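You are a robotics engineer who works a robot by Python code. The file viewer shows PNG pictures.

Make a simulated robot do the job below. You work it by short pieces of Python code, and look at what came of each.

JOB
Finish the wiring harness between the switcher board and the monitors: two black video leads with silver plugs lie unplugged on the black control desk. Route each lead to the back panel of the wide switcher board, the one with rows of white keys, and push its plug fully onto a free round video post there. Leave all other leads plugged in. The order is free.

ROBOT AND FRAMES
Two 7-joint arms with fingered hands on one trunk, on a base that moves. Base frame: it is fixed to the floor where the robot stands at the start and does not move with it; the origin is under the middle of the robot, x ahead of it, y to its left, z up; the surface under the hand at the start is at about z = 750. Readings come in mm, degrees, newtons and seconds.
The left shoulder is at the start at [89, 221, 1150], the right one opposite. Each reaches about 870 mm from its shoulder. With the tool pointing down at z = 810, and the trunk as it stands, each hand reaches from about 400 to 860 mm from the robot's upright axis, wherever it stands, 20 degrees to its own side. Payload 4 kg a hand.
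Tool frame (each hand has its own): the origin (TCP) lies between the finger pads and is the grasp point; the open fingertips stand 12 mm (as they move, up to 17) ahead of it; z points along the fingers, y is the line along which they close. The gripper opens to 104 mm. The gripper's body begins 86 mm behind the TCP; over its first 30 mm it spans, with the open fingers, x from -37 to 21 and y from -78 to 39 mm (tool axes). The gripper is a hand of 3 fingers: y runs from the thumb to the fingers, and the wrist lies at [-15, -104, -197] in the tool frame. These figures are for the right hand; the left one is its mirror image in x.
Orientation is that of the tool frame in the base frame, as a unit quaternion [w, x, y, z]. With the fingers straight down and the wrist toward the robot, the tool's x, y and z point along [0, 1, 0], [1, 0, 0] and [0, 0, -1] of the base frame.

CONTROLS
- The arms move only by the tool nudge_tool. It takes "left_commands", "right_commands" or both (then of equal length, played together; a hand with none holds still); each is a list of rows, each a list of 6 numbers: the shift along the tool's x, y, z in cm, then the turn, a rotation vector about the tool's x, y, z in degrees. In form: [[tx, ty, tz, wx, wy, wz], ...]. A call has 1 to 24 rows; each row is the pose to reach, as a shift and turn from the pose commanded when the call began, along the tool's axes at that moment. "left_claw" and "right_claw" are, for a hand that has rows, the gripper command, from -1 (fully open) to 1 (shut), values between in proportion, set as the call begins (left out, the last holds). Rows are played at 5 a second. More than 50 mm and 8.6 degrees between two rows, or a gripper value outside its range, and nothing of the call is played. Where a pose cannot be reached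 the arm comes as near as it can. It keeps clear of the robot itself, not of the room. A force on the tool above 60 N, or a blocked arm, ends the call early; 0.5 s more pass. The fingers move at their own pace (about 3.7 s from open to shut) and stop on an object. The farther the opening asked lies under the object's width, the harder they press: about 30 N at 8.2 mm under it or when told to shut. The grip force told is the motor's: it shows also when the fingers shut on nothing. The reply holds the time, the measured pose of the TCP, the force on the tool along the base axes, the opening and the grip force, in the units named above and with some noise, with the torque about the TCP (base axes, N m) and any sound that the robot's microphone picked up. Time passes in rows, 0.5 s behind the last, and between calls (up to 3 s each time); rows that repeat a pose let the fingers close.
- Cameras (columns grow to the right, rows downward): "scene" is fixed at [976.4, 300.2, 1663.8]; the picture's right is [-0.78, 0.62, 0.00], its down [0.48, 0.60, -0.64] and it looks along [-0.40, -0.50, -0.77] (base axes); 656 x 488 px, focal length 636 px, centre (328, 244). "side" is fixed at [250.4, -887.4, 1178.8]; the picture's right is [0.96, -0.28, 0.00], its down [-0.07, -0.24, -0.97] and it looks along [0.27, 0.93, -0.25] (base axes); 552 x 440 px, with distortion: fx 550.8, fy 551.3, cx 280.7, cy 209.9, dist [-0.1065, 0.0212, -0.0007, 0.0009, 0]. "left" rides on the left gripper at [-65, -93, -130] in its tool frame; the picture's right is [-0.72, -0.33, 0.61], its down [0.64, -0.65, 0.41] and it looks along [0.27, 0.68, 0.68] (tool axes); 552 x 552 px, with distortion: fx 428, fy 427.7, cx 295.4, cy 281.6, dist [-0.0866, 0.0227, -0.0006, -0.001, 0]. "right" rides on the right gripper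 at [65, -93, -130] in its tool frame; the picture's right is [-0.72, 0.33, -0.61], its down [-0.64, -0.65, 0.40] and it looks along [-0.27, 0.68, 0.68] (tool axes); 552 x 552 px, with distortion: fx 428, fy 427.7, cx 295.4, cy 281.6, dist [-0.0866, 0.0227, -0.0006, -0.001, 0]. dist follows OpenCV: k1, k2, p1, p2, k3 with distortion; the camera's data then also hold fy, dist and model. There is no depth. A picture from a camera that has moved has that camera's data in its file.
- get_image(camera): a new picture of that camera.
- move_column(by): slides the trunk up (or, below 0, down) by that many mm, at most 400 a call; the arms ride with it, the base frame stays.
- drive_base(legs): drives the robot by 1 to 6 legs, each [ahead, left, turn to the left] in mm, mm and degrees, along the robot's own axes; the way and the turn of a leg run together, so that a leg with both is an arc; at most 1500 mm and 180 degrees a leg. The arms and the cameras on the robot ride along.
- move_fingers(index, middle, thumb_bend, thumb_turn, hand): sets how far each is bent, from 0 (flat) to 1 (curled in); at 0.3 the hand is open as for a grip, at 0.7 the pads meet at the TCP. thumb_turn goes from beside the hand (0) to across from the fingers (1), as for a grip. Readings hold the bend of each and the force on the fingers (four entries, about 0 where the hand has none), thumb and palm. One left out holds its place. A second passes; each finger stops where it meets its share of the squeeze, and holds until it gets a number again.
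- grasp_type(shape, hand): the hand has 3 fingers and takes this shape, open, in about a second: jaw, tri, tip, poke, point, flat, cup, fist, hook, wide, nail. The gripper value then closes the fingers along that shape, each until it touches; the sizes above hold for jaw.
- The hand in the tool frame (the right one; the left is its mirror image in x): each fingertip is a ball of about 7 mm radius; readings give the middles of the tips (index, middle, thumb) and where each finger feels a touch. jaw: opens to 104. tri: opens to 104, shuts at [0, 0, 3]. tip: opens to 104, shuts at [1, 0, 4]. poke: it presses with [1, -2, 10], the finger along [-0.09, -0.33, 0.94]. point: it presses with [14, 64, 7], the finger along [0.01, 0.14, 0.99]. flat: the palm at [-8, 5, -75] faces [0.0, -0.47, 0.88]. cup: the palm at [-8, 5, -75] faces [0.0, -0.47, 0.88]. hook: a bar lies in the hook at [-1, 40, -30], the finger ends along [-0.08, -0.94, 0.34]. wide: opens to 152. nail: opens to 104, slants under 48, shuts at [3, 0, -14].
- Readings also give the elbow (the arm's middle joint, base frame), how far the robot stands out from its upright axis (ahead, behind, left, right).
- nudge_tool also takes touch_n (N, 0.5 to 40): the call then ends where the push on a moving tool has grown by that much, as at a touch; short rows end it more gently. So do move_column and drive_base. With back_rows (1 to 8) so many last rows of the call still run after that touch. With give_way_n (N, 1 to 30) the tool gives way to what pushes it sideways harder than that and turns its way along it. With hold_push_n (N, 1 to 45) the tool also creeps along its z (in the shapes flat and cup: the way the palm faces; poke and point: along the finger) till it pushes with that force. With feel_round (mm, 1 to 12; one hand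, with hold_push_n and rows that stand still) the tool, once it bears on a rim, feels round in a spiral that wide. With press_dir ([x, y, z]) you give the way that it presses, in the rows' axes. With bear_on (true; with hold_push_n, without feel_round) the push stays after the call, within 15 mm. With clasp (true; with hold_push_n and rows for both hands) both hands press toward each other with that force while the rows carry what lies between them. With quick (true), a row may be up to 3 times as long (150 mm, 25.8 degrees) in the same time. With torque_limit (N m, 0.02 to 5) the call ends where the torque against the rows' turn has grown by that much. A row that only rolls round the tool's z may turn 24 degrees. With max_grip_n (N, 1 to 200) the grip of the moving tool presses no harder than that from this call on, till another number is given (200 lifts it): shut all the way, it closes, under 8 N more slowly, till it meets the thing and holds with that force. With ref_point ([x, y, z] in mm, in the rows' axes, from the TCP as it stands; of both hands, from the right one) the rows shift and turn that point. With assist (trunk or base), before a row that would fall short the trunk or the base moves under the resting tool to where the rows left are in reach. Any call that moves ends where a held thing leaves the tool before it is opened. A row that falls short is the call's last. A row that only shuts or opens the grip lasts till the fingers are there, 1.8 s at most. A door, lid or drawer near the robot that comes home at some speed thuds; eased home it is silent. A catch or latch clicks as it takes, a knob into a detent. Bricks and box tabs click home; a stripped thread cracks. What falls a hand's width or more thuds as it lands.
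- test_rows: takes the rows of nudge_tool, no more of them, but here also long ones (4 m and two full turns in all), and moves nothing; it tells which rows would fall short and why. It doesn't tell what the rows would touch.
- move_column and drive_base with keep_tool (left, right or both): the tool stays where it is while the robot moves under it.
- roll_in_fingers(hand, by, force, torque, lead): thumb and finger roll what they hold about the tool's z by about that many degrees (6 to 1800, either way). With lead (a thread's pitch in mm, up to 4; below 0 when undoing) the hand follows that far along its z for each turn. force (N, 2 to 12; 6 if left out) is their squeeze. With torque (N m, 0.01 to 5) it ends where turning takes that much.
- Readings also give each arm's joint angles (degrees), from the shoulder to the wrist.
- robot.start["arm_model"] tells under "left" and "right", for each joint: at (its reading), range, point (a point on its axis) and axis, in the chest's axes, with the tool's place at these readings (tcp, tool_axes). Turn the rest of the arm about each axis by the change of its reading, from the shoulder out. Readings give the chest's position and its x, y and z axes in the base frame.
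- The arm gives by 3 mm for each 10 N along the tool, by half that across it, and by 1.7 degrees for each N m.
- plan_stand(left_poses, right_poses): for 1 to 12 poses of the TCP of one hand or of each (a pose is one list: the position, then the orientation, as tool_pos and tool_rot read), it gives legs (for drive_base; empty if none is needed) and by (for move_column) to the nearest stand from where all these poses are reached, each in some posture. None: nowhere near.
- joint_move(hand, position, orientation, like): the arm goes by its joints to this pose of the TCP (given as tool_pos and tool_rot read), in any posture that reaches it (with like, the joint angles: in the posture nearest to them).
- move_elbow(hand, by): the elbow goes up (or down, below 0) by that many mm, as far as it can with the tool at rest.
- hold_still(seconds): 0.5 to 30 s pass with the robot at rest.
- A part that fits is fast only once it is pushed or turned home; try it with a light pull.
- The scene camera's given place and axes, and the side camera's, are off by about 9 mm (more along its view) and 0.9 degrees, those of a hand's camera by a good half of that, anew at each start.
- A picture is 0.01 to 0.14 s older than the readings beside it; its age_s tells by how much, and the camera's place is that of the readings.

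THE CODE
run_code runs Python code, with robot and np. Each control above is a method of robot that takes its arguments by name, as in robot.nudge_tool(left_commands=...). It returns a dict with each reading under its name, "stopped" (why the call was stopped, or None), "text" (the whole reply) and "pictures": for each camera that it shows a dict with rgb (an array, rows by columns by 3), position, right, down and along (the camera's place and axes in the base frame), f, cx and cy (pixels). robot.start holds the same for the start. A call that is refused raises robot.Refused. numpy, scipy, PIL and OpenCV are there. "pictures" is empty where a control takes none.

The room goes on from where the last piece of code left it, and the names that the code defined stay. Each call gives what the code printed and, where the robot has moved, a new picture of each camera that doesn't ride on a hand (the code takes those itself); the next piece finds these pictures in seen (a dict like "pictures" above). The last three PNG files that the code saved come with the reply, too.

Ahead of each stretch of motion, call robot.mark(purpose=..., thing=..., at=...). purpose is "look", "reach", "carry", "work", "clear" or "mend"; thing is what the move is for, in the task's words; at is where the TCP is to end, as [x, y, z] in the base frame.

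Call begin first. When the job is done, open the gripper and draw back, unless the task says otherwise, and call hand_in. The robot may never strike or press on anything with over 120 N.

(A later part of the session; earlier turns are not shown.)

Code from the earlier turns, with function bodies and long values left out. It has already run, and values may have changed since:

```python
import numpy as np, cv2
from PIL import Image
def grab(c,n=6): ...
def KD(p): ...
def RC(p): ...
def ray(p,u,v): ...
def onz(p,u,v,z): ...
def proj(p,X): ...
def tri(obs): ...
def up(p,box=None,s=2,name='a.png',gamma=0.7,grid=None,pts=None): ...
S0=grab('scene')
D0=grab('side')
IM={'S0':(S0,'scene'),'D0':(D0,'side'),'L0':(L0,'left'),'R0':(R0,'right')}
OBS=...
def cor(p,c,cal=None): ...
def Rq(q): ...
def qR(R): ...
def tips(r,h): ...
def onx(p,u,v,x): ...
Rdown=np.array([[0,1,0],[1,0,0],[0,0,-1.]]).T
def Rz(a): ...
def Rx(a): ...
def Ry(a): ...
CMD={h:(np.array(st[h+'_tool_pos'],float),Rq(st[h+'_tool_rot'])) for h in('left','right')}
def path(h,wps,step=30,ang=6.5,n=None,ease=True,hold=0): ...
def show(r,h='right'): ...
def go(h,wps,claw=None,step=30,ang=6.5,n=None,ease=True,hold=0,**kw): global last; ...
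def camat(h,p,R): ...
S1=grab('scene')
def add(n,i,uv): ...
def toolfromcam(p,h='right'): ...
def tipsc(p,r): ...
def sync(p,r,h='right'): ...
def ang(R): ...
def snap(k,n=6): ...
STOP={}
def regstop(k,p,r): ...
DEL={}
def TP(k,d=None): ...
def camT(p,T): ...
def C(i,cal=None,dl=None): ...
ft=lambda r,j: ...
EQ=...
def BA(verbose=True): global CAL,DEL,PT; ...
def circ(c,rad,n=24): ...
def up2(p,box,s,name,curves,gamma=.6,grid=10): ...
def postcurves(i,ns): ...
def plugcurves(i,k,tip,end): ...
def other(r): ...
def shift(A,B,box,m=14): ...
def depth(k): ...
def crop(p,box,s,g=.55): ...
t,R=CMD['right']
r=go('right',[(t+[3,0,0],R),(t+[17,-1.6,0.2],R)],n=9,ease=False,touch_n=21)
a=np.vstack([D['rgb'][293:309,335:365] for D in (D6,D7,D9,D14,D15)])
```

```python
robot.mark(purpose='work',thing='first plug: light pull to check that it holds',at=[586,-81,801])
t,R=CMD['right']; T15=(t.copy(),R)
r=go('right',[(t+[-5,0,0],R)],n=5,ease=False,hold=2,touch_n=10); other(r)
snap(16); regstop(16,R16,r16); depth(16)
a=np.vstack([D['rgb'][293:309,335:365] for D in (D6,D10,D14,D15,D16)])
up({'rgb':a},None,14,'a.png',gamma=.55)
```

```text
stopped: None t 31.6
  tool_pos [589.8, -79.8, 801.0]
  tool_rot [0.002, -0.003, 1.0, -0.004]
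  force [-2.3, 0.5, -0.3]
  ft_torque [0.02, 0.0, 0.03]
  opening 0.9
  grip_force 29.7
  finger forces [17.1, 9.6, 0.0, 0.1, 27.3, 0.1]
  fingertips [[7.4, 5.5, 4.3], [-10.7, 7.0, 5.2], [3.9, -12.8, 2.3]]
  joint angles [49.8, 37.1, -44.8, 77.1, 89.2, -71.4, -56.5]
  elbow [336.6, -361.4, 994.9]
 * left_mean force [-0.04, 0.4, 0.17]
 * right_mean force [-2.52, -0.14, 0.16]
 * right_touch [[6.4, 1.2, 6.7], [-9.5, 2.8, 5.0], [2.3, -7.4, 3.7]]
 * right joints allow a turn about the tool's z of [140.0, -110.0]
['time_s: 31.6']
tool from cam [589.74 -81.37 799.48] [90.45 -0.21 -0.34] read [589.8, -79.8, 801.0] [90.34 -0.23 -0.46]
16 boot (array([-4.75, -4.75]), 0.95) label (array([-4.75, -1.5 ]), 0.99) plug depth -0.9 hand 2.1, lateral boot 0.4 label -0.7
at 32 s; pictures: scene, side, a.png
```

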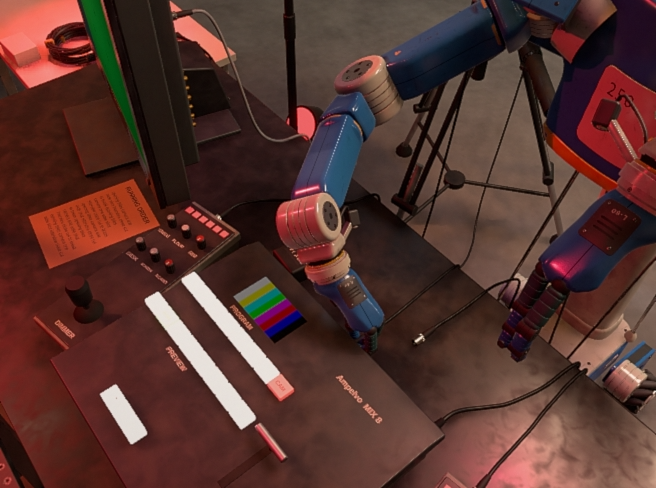

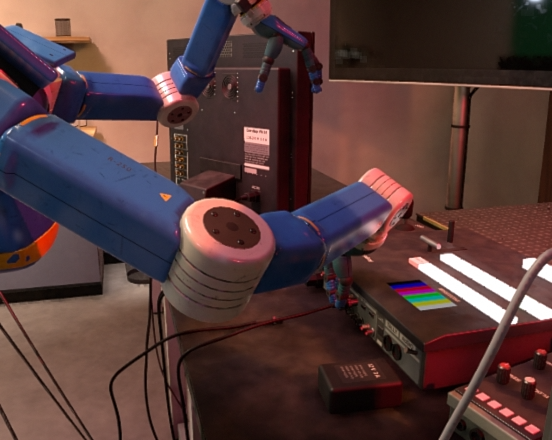

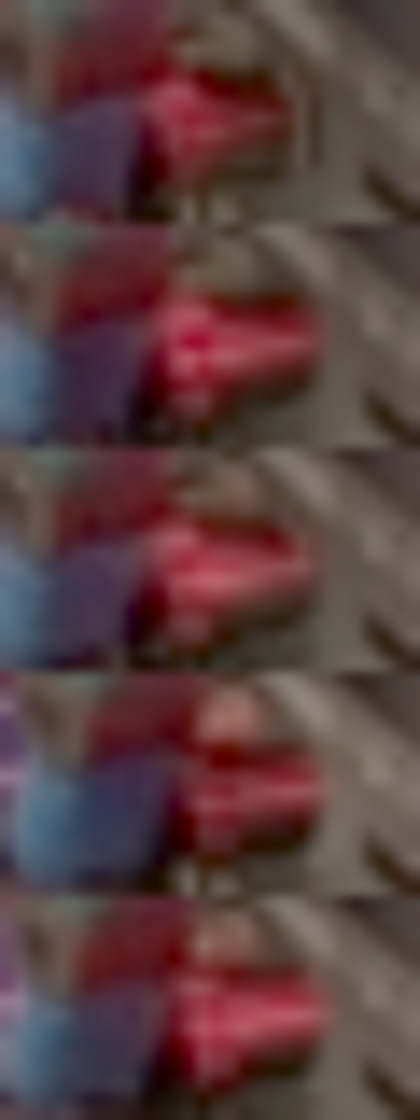

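```python
t,R=CMD['right']; T16=(t.copy(),R)
r=go('right',[(t+[-3,0,0],R)],n=4,ease=False,hold=2,touch_n=6); other(r)
snap(17); regstop(17,R17,r17); depth(17)
a=np.vstack([D['rgb'][293:309,335:365] for D in (D6,D10,D15,D16,D17)])
up({'rgb':a},None,14,'a.png',gamma=.55)
```

```text
stopped: None t 33.0
  tool_pos [587.8, -81.8, 799.8]
  tool_rot [0.003, -0.002, 1.0, -0.004]
  force [0.0, 0.9, -0.1]
  ft_torque [0.02, -0.06, 0.03]
  opening 0.9
  grip_force 30.2
  finger forces [17.5, 9.4, 0.0, 0.0, 27.0, 0.1]
  fingertips [[7.4, 5.5, 4.3], [-10.7, 7.0, 5.2], [3.9, -12.8, 2.3]]
  joint angles [49.4, 37.4, -44.8, 78.1, 89.0, -71.3, -55.9]
  elbow [331.8, -363.5, 995.1]
 * left_mean force [0.14, -0.12, -0.27]
 * right_mean force [-0.09, 0.94, -0.31]
 * right_touch [[6.7, 1.8, 6.2], [-10.1, 3.7, 4.4], [1.6, -6.3, 3.6]]
 * right joints allow a turn about the tool's z of [140.0, -110.0]
['time_s: 33.0']
tool from cam [586.55 -81.13 799.33] [90.47 -0.19 -0.29] read [587.8, -81.8, 799.8] [90.23 -0.34 -0.46]
17 boot (array([-4.25, -4.5 ]), 0.94) label (array([0.25, 2.75]), 1.0) plug depth -3.5 hand -0.8, lateral boot 0.4 label -0.8
at 33 s; pictures: scene, side, a.png
```

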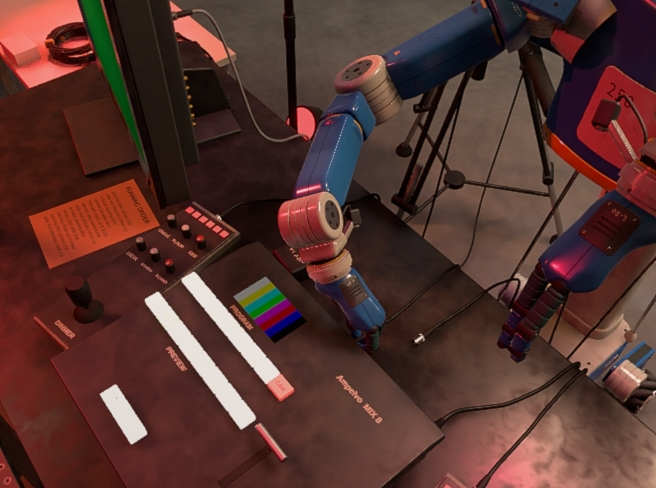

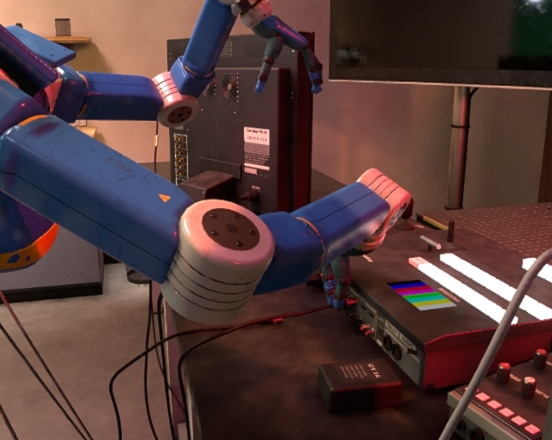

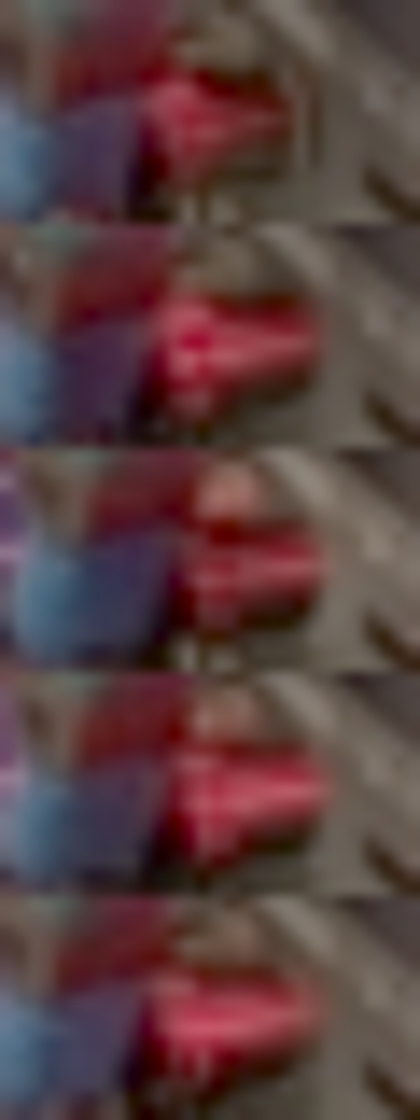

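```python
robot.mark(purpose='work',thing='first plug: push fully onto the video post',at=[591,-81,800])
t,R=CMD['right']
r=go('right',[(t+[8,0,0],R)],n=4,ease=False,touch_n=14); other(r)
snap(18); regstop(18,R18,r18); depth(18)
robot.mark(purpose='clear',thing='first plug',at=[591,-81,800])
t,R=CMD['right']
r=go('right',[(t,R)],n=1,claw=0.35); other(r)
snap(19); regstop(19,R19,r19); depth(19)
a=np.vstack([D['rgb'][293:309,335:365] for D in (D10,D16,D17,D18,D19)])
up({'rgb':a},None,14,'a.png',gamma=.55)
up(R19,(200,260,420,552),4,'b.png',gamma=.6,grid=20)
```

```text
stopped: None t 34.2
  tool_pos [591.5, -80.3, 800.7]
  tool_rot [0.0, -0.004, 1.0, -0.004]
  force [-9.0, 0.9, -0.8]
  ft_torque [0.01, 0.04, 0.01]
  opening 0.9
  grip_force 30.6
  finger forces [18.0, 8.9, 0.1, 0.0, 26.9, 0.1]
  fingertips [[7.4, 5.5, 4.3], [-10.7, 7.0, 5.2], [3.7, -12.7, 3.2]]
  joint angles [50.3, 36.5, -44.8, 75.8, 89.4, -71.9, -57.0]
  elbow [337.5, -357.8, 997.6]
 * right_touch [[6.2, 2.8, 5.7], [-9.8, 3.3, 4.7], [2.6, -6.9, 4.4]]
 * right joints allow a turn about the tool's z of [220.0, -80.0]
['time_s: 34.2']
tool from cam [591.57 -81.65 800.61] [90.52  0.08 -0.37] read [591.5, -80.3, 800.7] [90.46 -0.   -0.46]
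18 boot (array([-6.  , -6.25]), 0.95) label (array([-8.25, -1.5 ]), 0.98) plug depth -0.5 hand 3.3, lateral boot 0.5 label -1.6
stopped: None t 37.0
  tool_pos [590.5, -80.6, 801.0]
  tool_rot [-0.002, -0.005, 1.0, -0.004]
  force [0.1, -0.3, 0.1]
  ft_torque [0.02, 0.0, 0.0]
  opening 35.2
  grip_force 0.0
  finger forces [0.0, 0.1, 0.1, 0.1, 0.0, 0.0]
  fingertips [[6.4, 24.0, 3.8], [-10.7, 23.2, 4.4], [1.3, -25.1, 2.9]]
  joint angles [50.1, 36.6, -44.8, 76.3, 89.4, -72.1, -56.7]
  elbow [337.5, -357.8, 997.6]
 * left_mean force [0.18, -0.04, -0.2]
 * right_mean force [-0.56, 0.19, -0.01]
 * right joints allow a turn about the tool's z of [140.0, -110.0]
['time_s: 37.0']
tool from cam [590.39 -81.81 799.72] [90.75  0.39 -0.46] read [590.5, -80.6, 801.0] [90.57  0.23 -0.46]
19 boot (array([-5.25,  8.  ]), 0.63) label (array([-5.5 ,  0.75]), 0.91) plug depth 2.0 hand 1.7, lateral boot -4.0 label -1.6
at 37 s; pictures: scene, side, a.png, b.png
```

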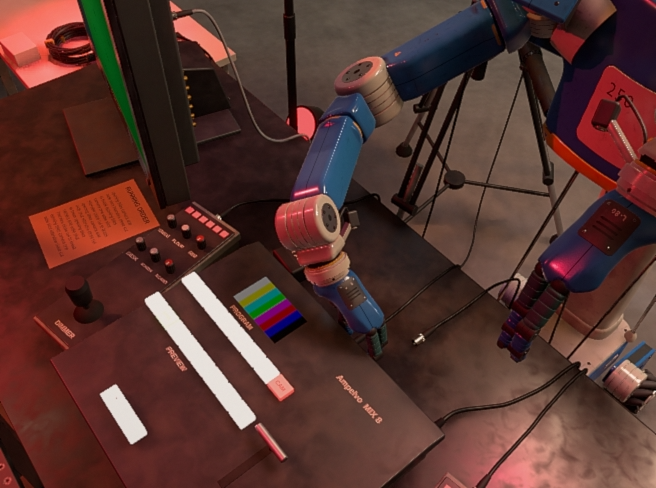

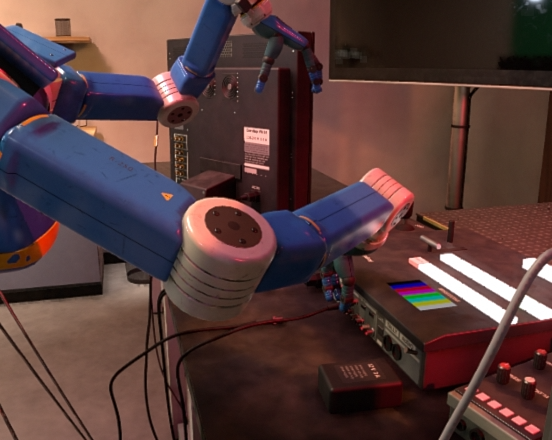

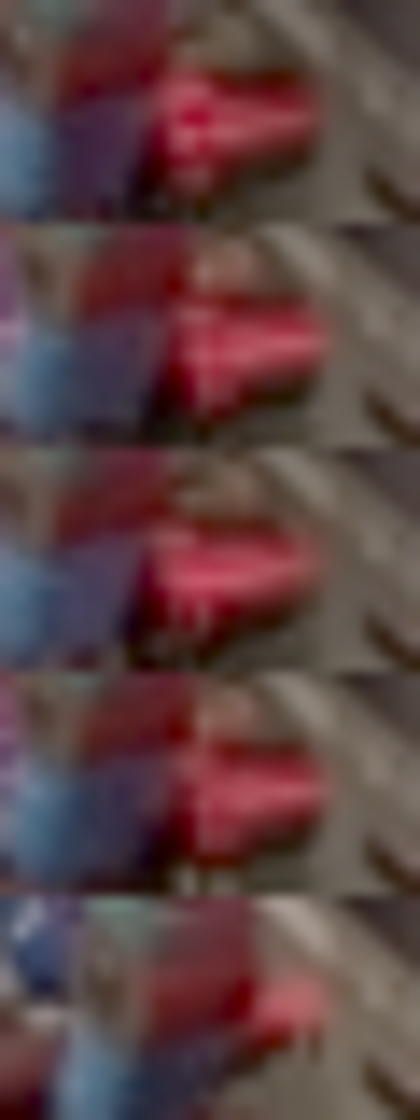

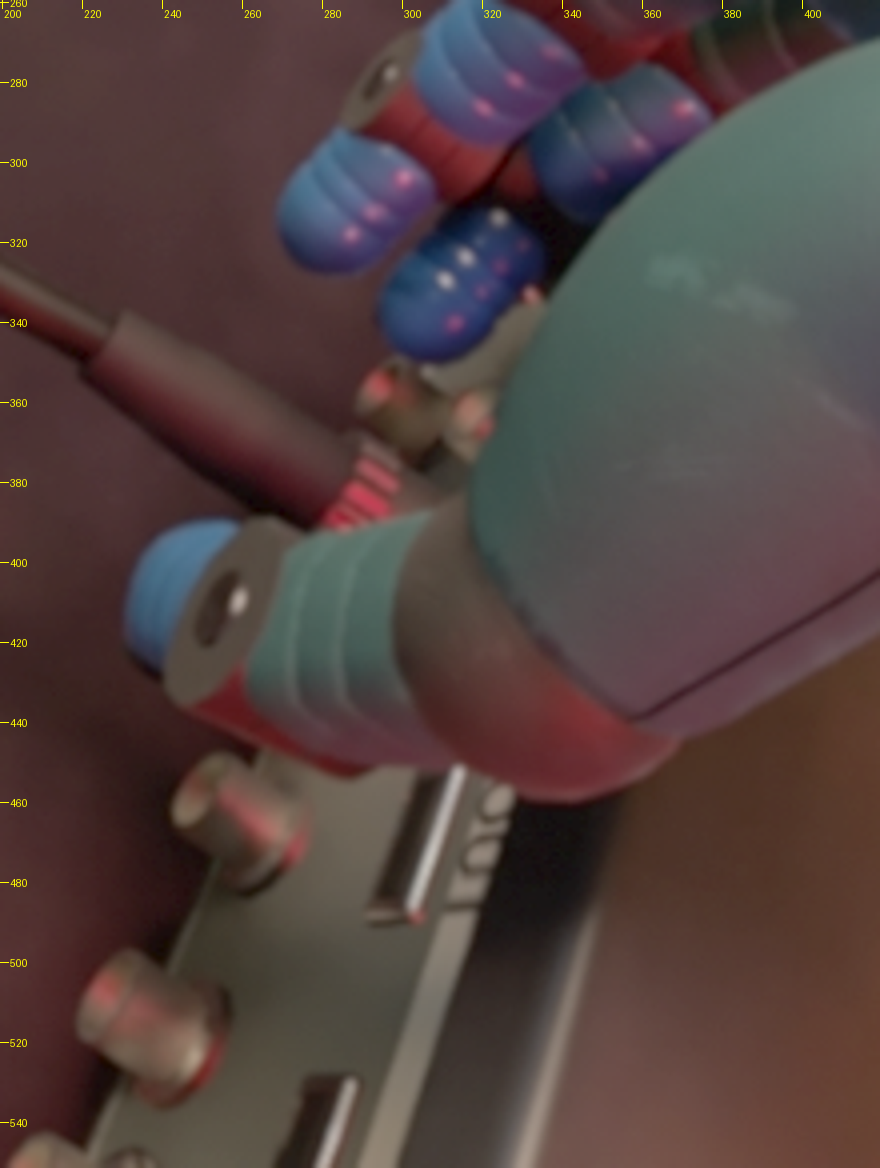

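```python
def trace_dark(p,pts,axis,w=4):
    g=p['rgb'].astype(float).mean(2); out=[]
    pts=np.array(pts,float)
    for v in range(int(pts[0,1]),int(pts[-1,1])+1):
        u=np.interp(v,pts[:,1],pts[:,0]); us=np.arange(int(round(u))-w,int(round(u))+w+1); d=g[v,us]; d=np.clip(np.median(np.r_[d[:2],d[-2:]])-d,0,None)**2
        out.append(((d*us).sum()/d.sum(),v))
    return np.array(out)
for nm,sp,dp in (('A',[(479.5,258),(472,276)],[(122,403),(121,410),(128,439)]),('B',[(519,284),(515,296)],[(111,381),(110,388),(118,420),(120,439)])):
    s=trace_dark(S0,sp,0,3);d=trace_dark(D0,dp,0,3)
    for uv in s[::4]:
        best=min(((tri([(C('S0'),*uv),(C('D0'),*q)]),q) for q in d),key=lambda z:z[0][1][0]); print(nm,best)
Image.fromarray(crop(S0,(440,230,540,330),9,.6)).save('c.png')
t,R=TP(1)
cur=[proj(C('S1'),t+np.array([[x,y,z] for z in range(-90,11,5)])@R.T) for x,y in((-20,40),(-28,40),(0,40))]
up2(S1,(340,190,400,280),11,'a.png',cur)
up(D19,(300,270,375,325),14,'b.png',gamma=.55,grid=5)
```

```text
A ((array([ 218.97, -128.94,  672.8 ]), [0.0, 0.0]), array([120.45, 416.  ]))
A ((array([ 220.52, -128.49,  661.46]), [0.2, 0.2]), array([122.25, 422.  ]))
A ((array([ 222.3 , -128.25,  650.04]), [0.2, 0.2]), array([124.14, 428.  ]))
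A ((array([ 224.08, -128.3 ,  638.48]), [0.2, 0.2]), array([125.8, 434. ]))
A ((array([ 225.9 , -127.47,  627.89]), [0.8, 0.8]), array([127.24, 439.  ]))
B ((array([203.44, -38.05, 668.39]), [0.0, 0.0]), array([110.26, 388.  ]))
B ((array([203.85, -36.33, 657.51]), [0.1, 0.1]), array([111.09, 393.  ]))
B ((array([205.13, -35.04, 646.7 ]), [0.1, 0.1]), array([112.45, 398.  ]))
B ((array([206.92, -34.15, 635.86]), [0.3, 0.3]), array([114.04, 403.  ]))
at 37 s; pictures: c.png, a.png, b.png
```

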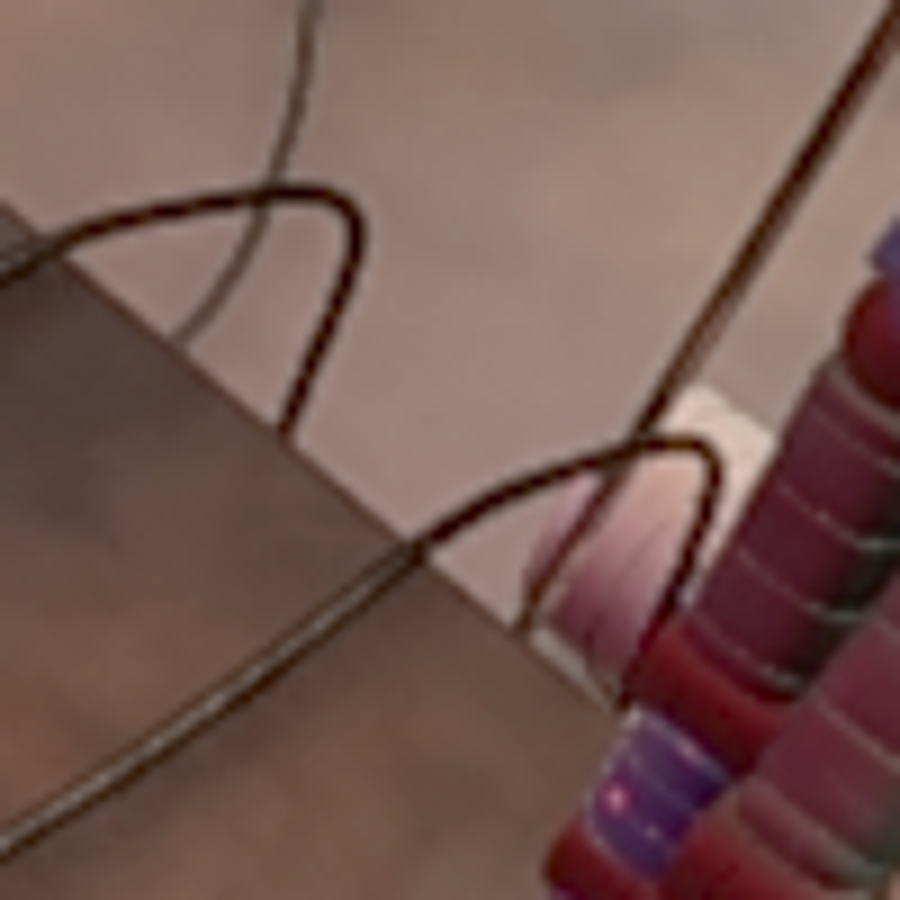

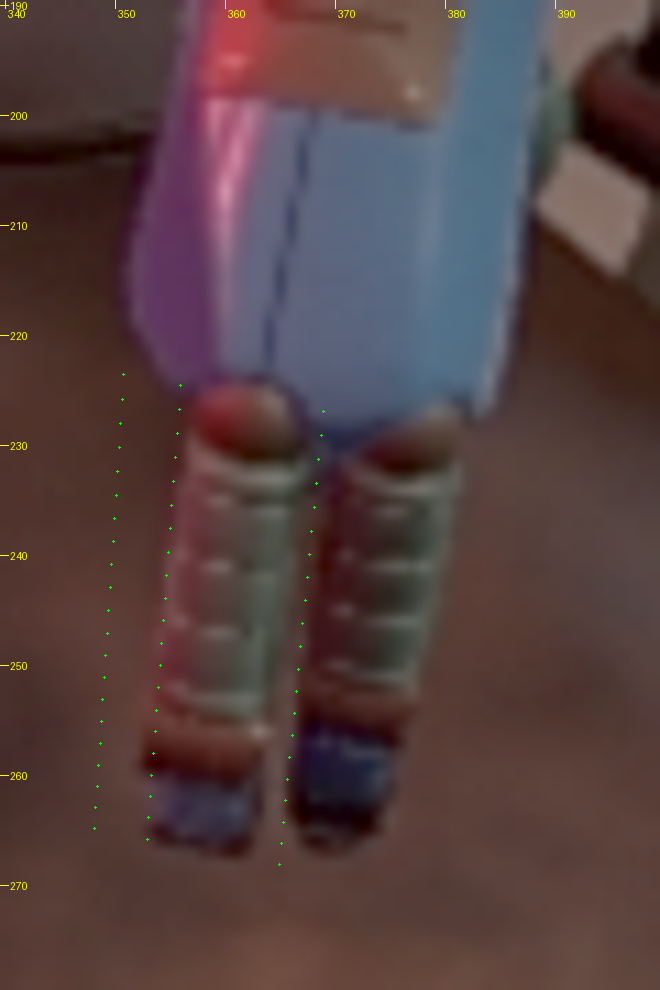

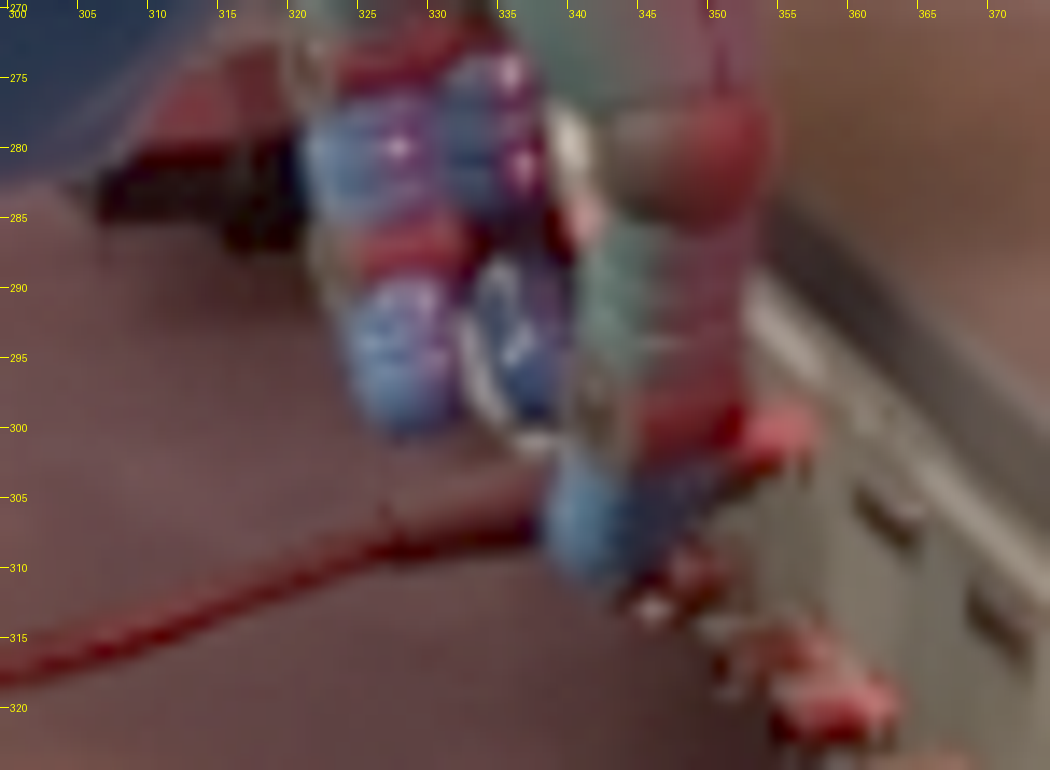

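```python
OBS['O']={'R5':(381.4,499.2),'R7':(329.3,459.5),'R13':(357.5,479.2)};OBS['T']={'R5':(375.5,525.3),'R7':(320.5,485.7),'R13':(350,505.3),'R19':(314.7,485.9)}
OBS['I']={'R5':(384,485.6),'R7':(333,445.7),'R13':(360,465.7)};OBS['Uu']={'R5':(379,512.4),'R7':(325.3,472.8),'R13':(354.2,492.7),'R19':(319.5,473.3)}
add('l4','R7',(252.5,457));add('l4','R19',(248,458.5))
EQ[3]=(EQ[3][0]+['O','T','I','Uu'],0,.4)
for k in list(STOP):
    if k not in (0,1,2,5,7,13,19): STOP.pop(k);DEL.pop(k)
BA(False)
for k in (5,7,13,19): print(k,TP(k)[0],ang(TP(k)[1]))
for n in ('O','T','u8','u6','l4','l5','l6'): print(n,PT[n])
E,e=tri([(C('R19'),224.7,346),(C('D19'),326.8,307.8)]);print(E,e)
def plugcurvesW(i,tip,end):
    tip=np.array(tip,float);a=(end-tip)/np.linalg.norm(end-tip); b=np.cross([0,0,1],a);b/=np.linalg.norm(b);c=np.cross(a,b); M=np.c_[a,b,c]
    return [proj(C(i),tip+circ([s,0,0],rad)@M.T) for s,rad in((0,7),(12,8),(17,8),(46,4))]
d=np.array([0,-83.6,794.2])-E; d[0]=np.sqrt(46**2-d[1]**2-d[2]**2); Tp=E+d; print(Tp,np.degrees(np.arctan2(d[1],d[0])),np.degrees(np.arcsin(d[2]/46)))
up2(R19,(200,310,350,440),7,'a.png',plugcurvesW('R19',Tp,E))
up2(D19,(315,285,370,320),18,'b.png',plugcurvesW('D19',Tp,E))
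up2(S19,(340,310,400,360),18,'c.png',plugcurvesW('S19',Tp,E))
```

```text
{'scene': array([ 1.86, -3.12,  6.22,  0.71,  0.89, -0.24]), 'side': array([-0.03, -4.72,  4.11, -0.16, -0.06, -0.04]), 'left': array([-2.69, -1.85, -6.09,  0.17,  0.02,  0.26]), 'right': array([ 1.58,  0.67, -9.78,  0.24,  0.65, -0.39])} {0: array([ 0.41, -0.19, -0.37, -0.03,  0.03,  0.06]), 1: array([-0.12, -0.5 , -0.76,  0.03, -0.09,  0.05]), 2: array([-0.2 ,  0.45,  1.2 , -0.01, -0.08,  0.03]), 5: array([ 0.02, -0.45, -0.31,  0.  ,  0.05, -0.09]), 7: array([ 0.03,  0.23, -0.14,  0.  , -0.01,  0.  ]), 13: array([ 0.36, -0.27,  0.08,  0.  , -0.  , -0.01]), 19: array([-0.22,  0.65,  0.16,  0.03,  0.01, -0.  ])}
5 [556.85 -81.4  799.84] [90.29 -0.03 -0.32]
7 [588.56 -81.52 799.57] [90.36 -0.13 -0.33]
13 [571.4  -82.54 800.58] [90.34 -0.17 -0.35]
19 [590.23 -80.56 800.52] [90.66  0.31 -0.43]
O [ 620.93 -109.3   809.01]
T [ 620.89 -119.97  808.72]
u8 [610.58 -83.87 794.97]
u6 [610.52 -36.61 794.93]
l4 [ 610.47 -109.53  770.17]
l5 [ 610.56 -132.15  770.18]
l6 [ 610.49 -151.24  770.16]
[568.58 -84.98 790.16] [0.8, 0.8]
[614.38 -83.6  794.2 ] 1.722558802946066 5.032627305134674
at 37 s; pictures: a.png, b.png, c.png
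```

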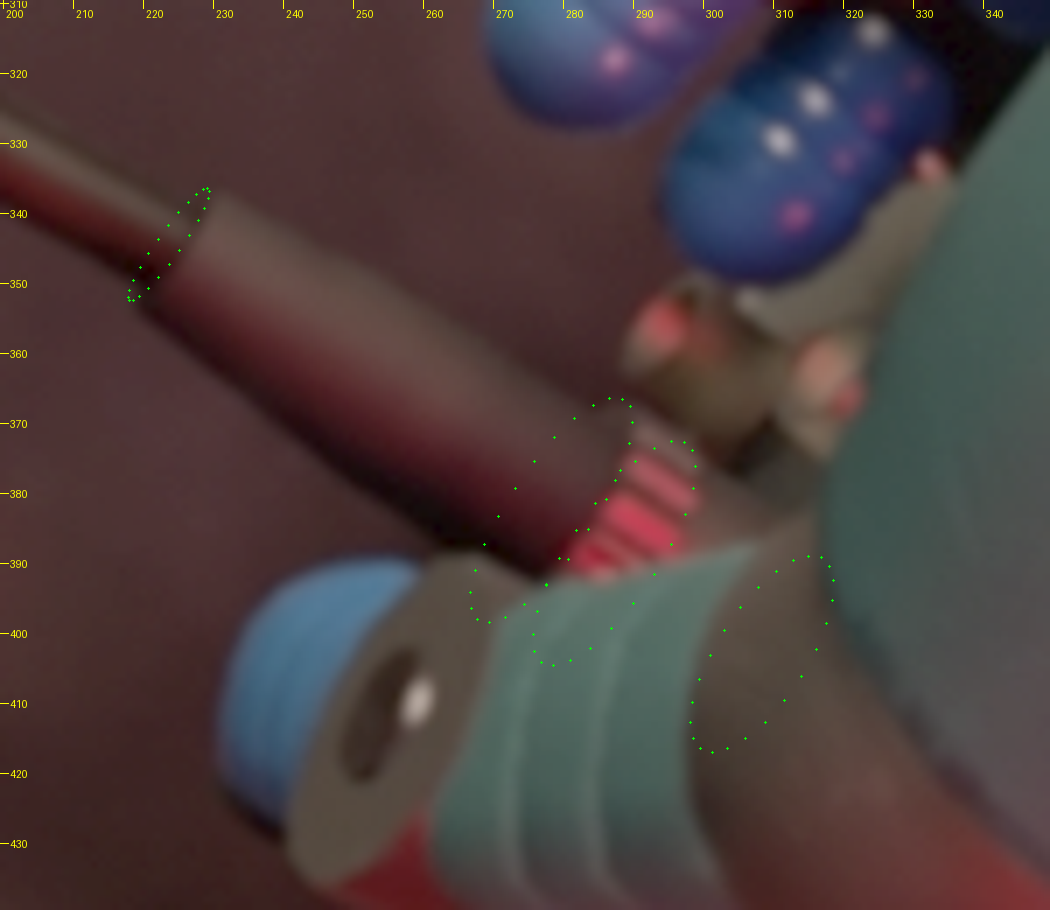

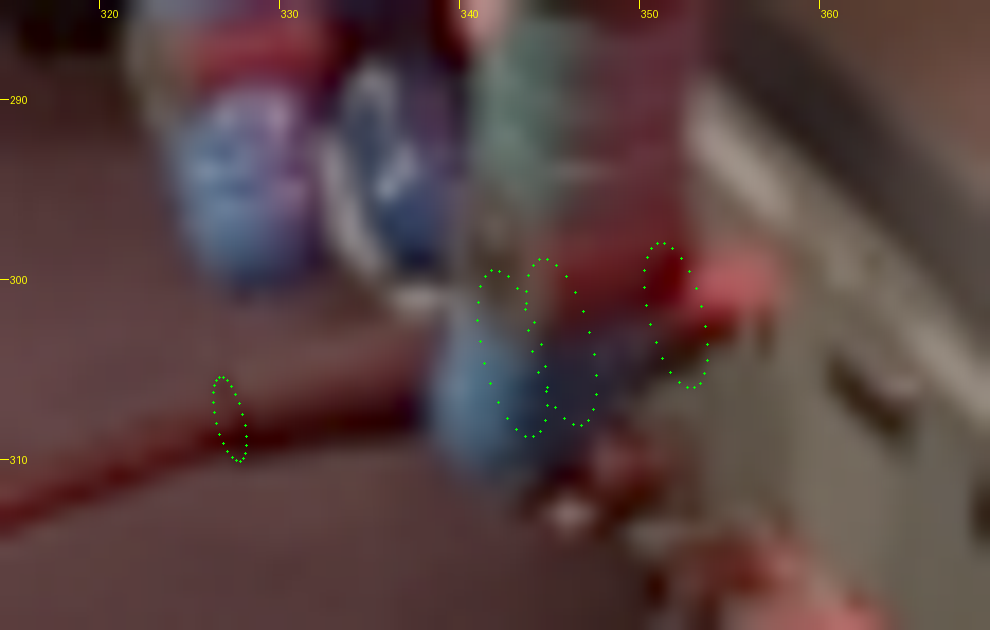

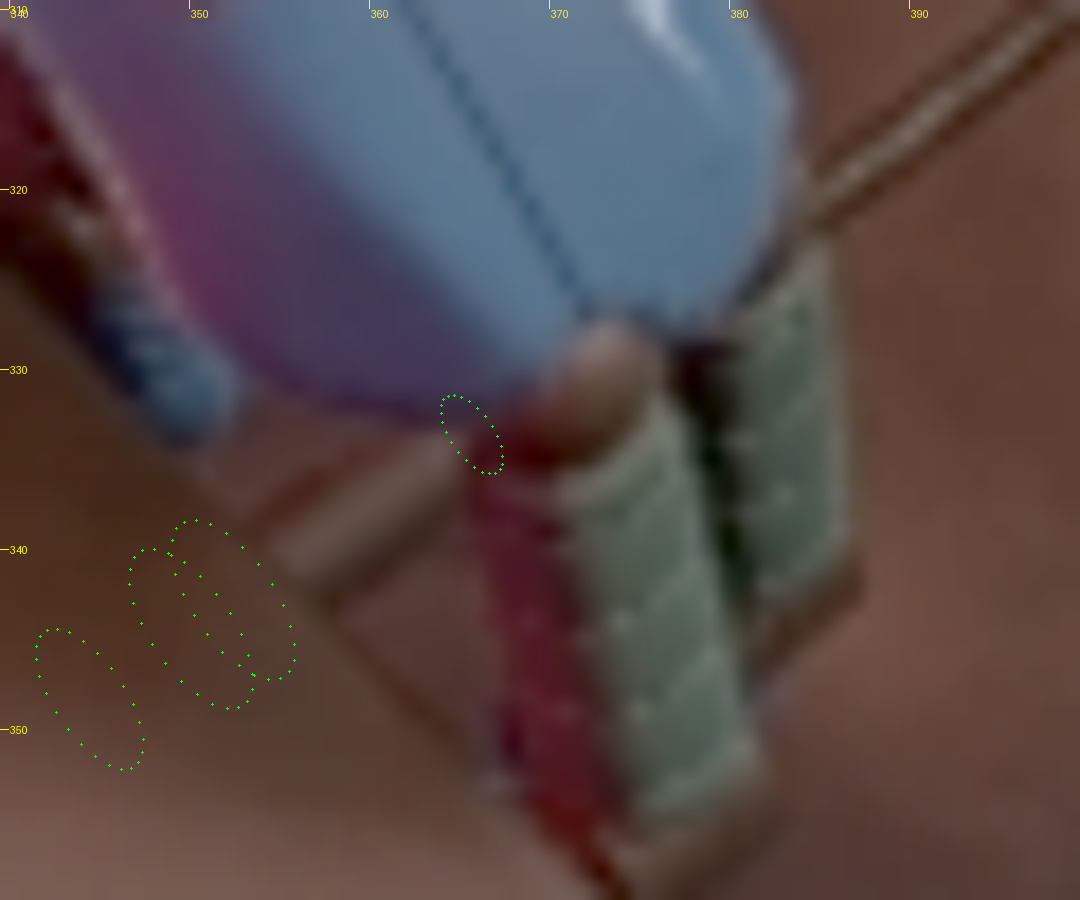

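```python
robot.mark(purpose='mend',thing='first plug: grip anew, it slid back on this post',at=[580,-83,795])
CMD['right']=TP(19)
Rg=Ry(-8)@Rz(91)@Rdown
G=np.array([580.1,-84.85,791.3])
r=go('right',[(G-Rg@[0,-2,4],Rg)],n=4); other(r)
snap(20); regstop(20,R20,r20)
t,R=TP(20); print(R.T@(E-t),R.T@(Tp-t))
up2(R20,(200,290,380,520),5,'a.png',plugcurvesW('R20',Tp,E)+[proj(C('R20'),[PT['O'],PT['T']])])
up2(D20,(315,285,370,320),18,'b.png',plugcurvesW('D20',Tp,E)+[proj(C('D20'),t+np.array(r['right_fingertips'])@R.T)])
```

```text
stopped: None t 38.3
  tool_pos [584.5, -81.9, 795.8]
  tool_rot [0.074, -0.005, 0.997, 0.001]
  force [-0.5, 0.4, 0.8]
  ft_torque [-0.02, 0.0, 0.02]
  opening 34.7
  grip_force 0.1
  finger forces [0.0, 0.0, 0.0, 0.1, 0.0, 0.0]
  fingertips [[6.4, 24.0, 3.8], [-10.7, 23.2, 4.4], [-0.2, -25.3, 2.4]]
  joint angles [45.1, 40.4, -44.2, 86.5, 83.5, -64.7, -56.0]
  elbow [314.3, -382.1, 984.9]
 * right joints allow a turn about the tool's z of [170.0, -130.0]
['time_s: 38.3']
tool from cam [584.85 -84.15 794.26] [90.69 -8.58  0.23] read [584.5, -81.9, 795.8] [90.59 -8.49  0.16]
[16.66 -1.79  2.42] [-29.25  -0.9    5.23]
at 38 s; pictures: scene, side, a.png, b.png
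```

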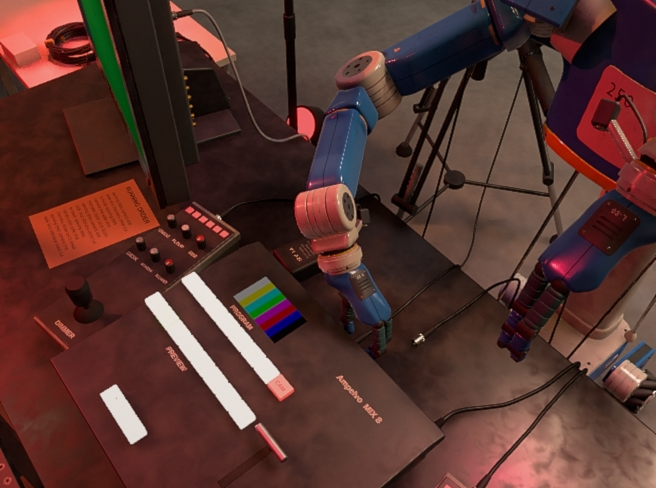

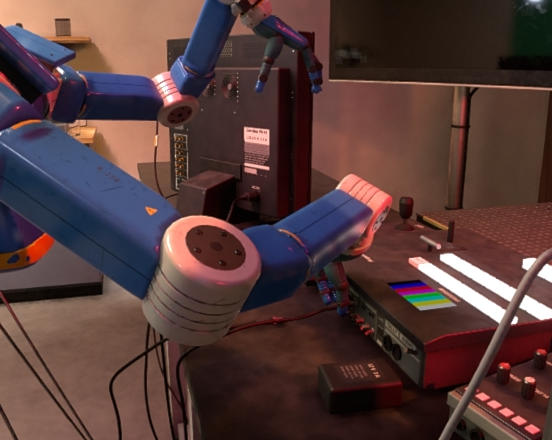

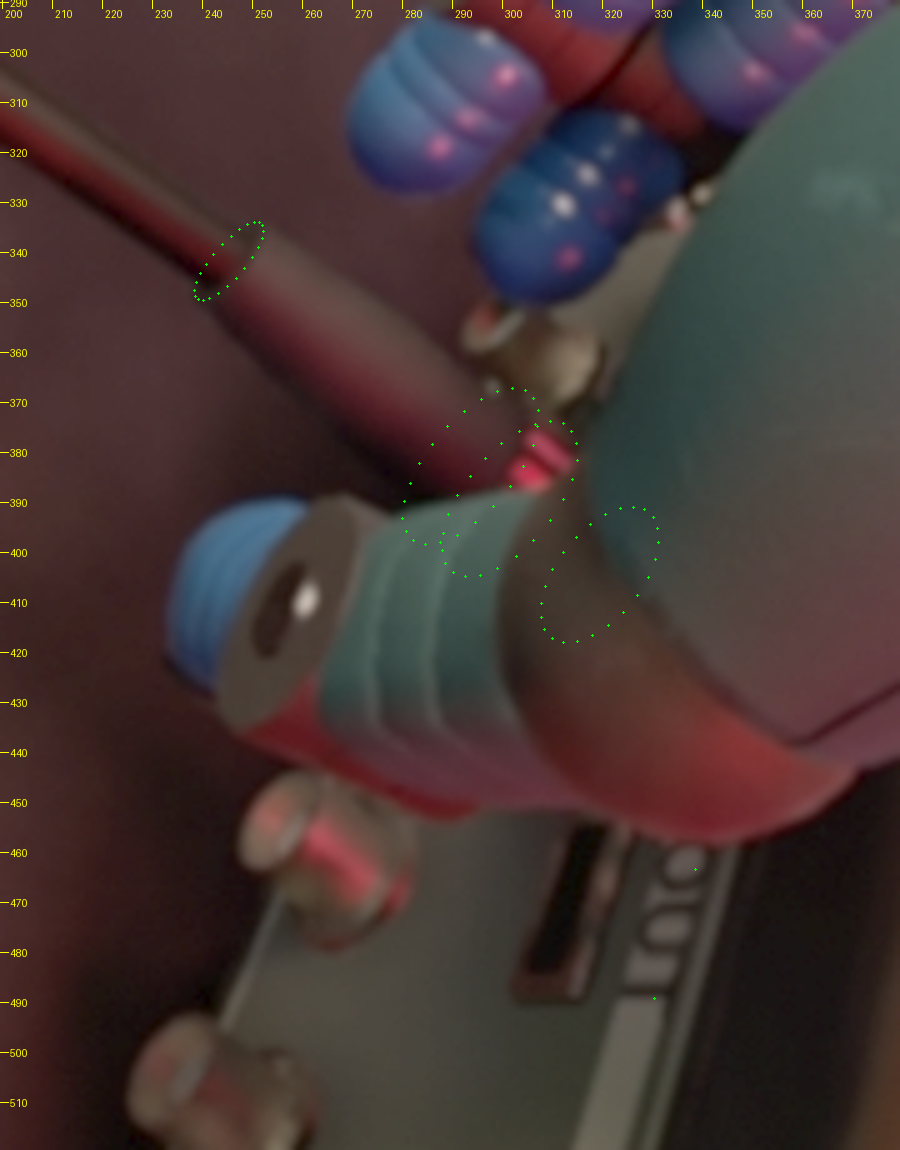

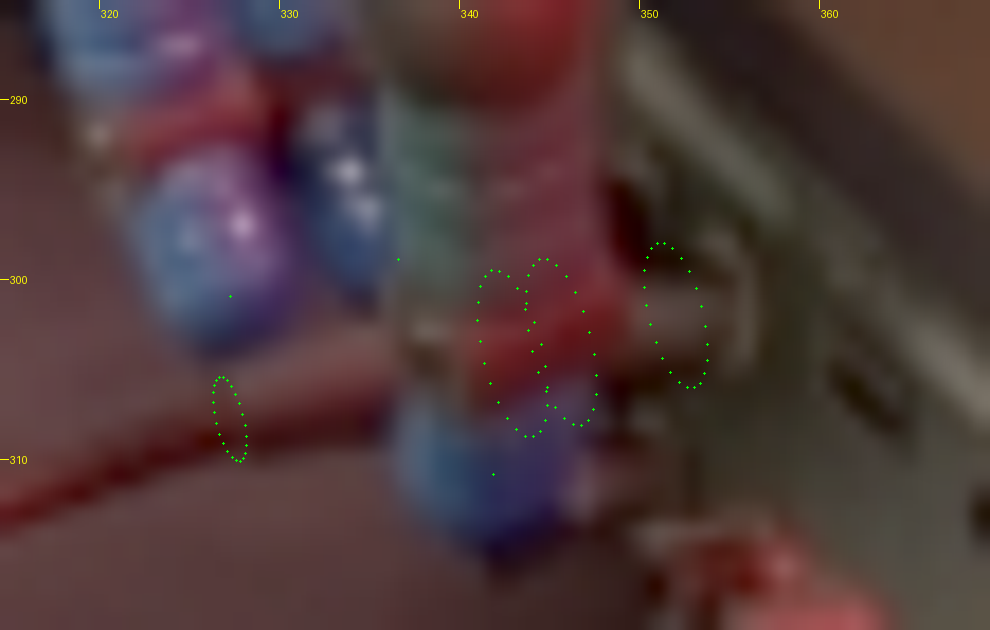

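```python
CMD['right']=TP(20); t,R=CMD['right']
r=go('right',[(t+R@[4.3,0,-0.3],R)],n=1,claw=1,hold=7); other(r)
snap(21); regstop(21,R21,r21)
t,R=TP(21); print(R.T@(E-t),R.T@(Tp-t))
up2(R21,(200,290,380,520),5,'a.png',plugcurvesW('R21',Tp,E)+[proj(C('R21'),[PT['O'],PT['T']])])
up2(D21,(315,285,370,320),18,'b.png',plugcurvesW('D21',Tp,E))
```

```text
stopped: None t 40.2
  tool_pos [581.1, -82.7, 795.8]
  tool_rot [0.074, -0.005, 0.997, 0.001]
  force [0.2, 0.3, 0.2]
  ft_torque [-0.02, 0.0, 0.04]
  opening 3.6
  grip_force 30.4
  finger forces [17.7, 10.8, 0.0, 0.0, 28.7, 0.0]
  fingertips [[5.2, 6.5, 3.8], [-8.6, 7.9, 3.6], [1.2, -12.1, 1.3]]
  joint angles [44.6, 40.7, -44.2, 87.4, 83.2, -64.6, -55.5]
  elbow [313.1, -386.7, 984.4]
 * left_mean force [0.02, -0.08, 0.1]
 * right_mean force [-0.07, 0.21, 0.03]
 * right_touch [[5.5, 2.5, 3.0], [-9.8, 3.8, 4.3], [-1.0, -6.9, 2.5]]
 * right joints allow a turn about the tool's z of [170.0, -130.0]
['time_s: 40.2']
tool from cam [579.13 -84.08 794.37] [90.74 -8.46  0.28] read [581.1, -82.7, 795.8] [90.59 -8.49  0.16]
[12.15 -1.47  3.16] [-33.76  -0.6    5.92]
at 40 s; pictures: scene, side, a.png, b.png
```

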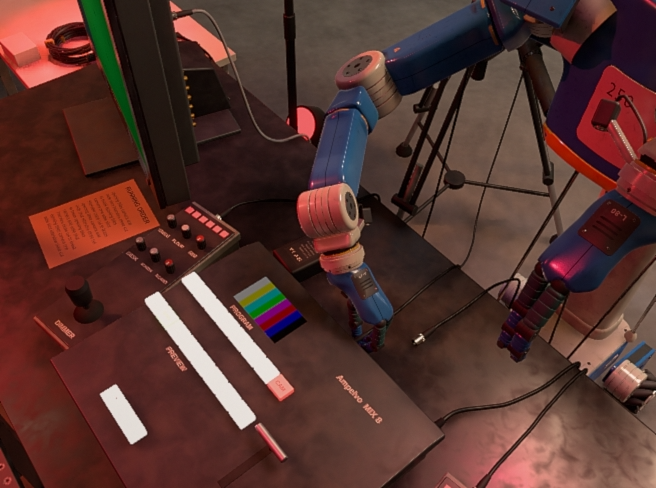

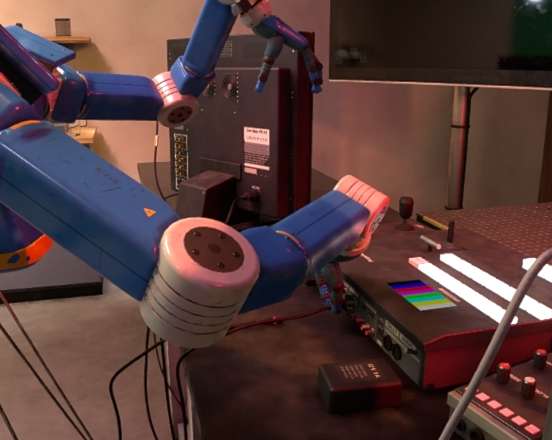

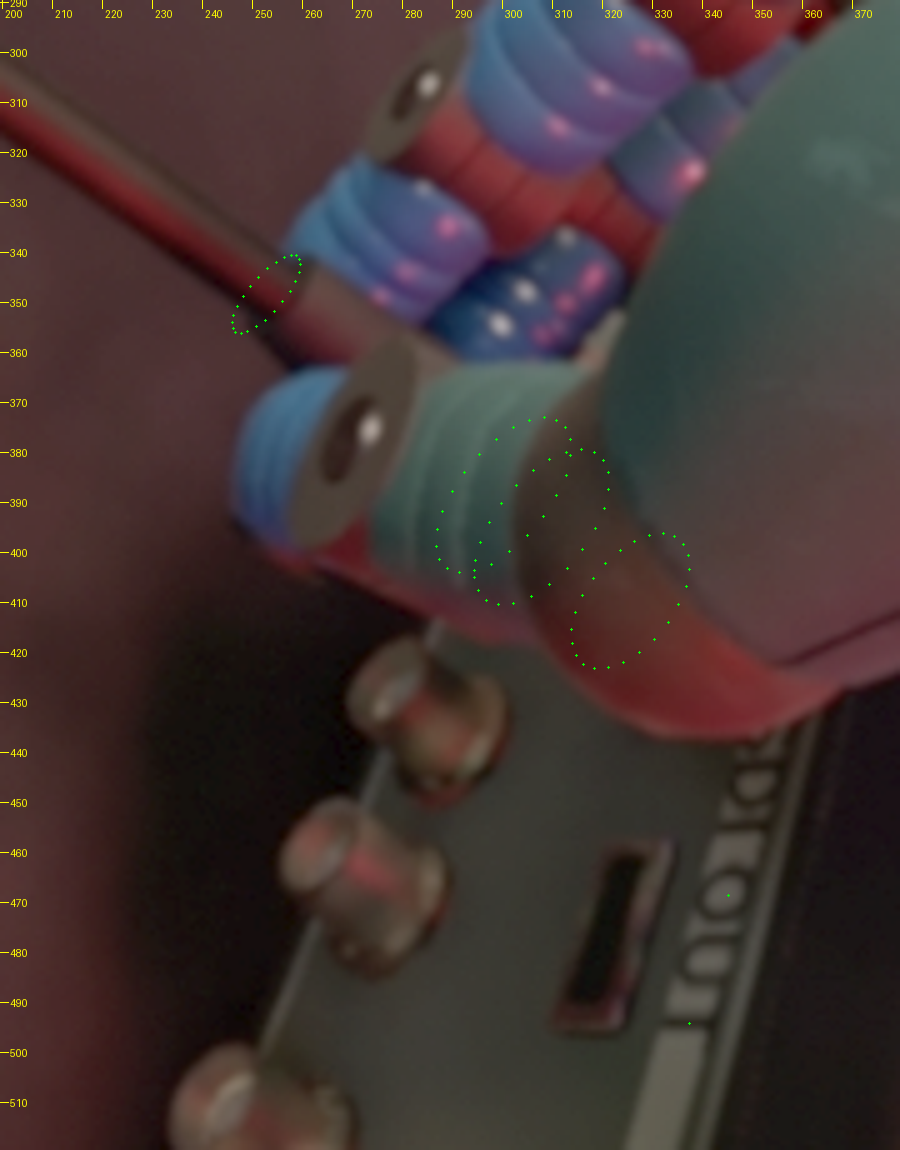

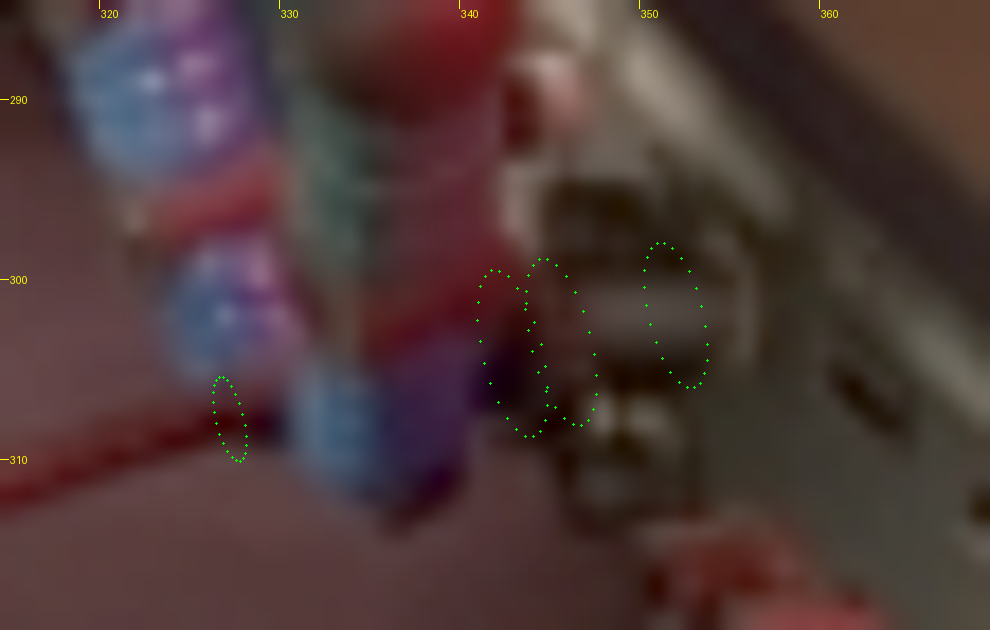

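```python
tipT,endT=np.array([-35.2,-0.8,5.8]),np.array([10.7,-1.4,3.])
Ri=Ry(-3.2)@Rz(89.7)@Rdown
goal=np.array([585,-132.1,770.2])-Ri@tipT; print(goal)
robot.mark(purpose='carry',thing='first black video lead plug',at=[float(v) for v in goal])
t,R=CMD['right']
r=go('right',[(t+[-13,0,-0.5],R),(goal,Ri)],step=11); other(r)
snap(22); regstop(22,R22,r22)
t,R=TP(22)
def pc(i,k): t,R=TP(k); return plugcurvesW(i,t+R@tipT,t+R@endT)
up2(R22,(225,320,425,552),5,'a.png',pc('R22',22)+postcurves('R22',['l5','l6']))
up2(D22,(315,305,380,350),16,'b.png',pc('D22',22)+postcurves('D22',['l5']))
up2(S22,(325,300,375,345),20,'c.png',pc('S22',22))
```

```text
[ 549.54 -131.12  774.03]
stopped: None t 42.3
  tool_pos [549.8, -132.6, 774.1]
  tool_rot [0.029, 0.003, 1.0, 0.0]
  force [-0.3, 0.6, 0.1]
  ft_torque [-0.03, -0.03, -0.01]
  opening 3.3
  grip_force 29.7
  finger forces [19.0, 10.5, 0.0, 0.1, 29.4, 0.0]
  fingertips [[6.1, 6.0, 4.3], [-8.6, 7.9, 3.6], [1.2, -12.1, 1.3]]
  joint angles [39.2, 45.9, -42.2, 89.5, 87.9, -67.0, -57.7]
  elbow [282.7, -416.3, 978.7]
 * right_touch [[5.1, 2.5, 3.2], [-8.4, 4.1, 3.4], [-0.3, -7.0, 2.1]]
 * right joints allow a turn about the tool's z of [160.0, -130.0]
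['time_s: 42.3']
tool from cam [ 549.6  -134.08  774.45] [89.66 -3.15  0.09] read [549.8, -132.6, 774.1] [89.66 -3.32 -0.01]
at 42 s; pictures: scene, side, a.png, b.png, c.png
```

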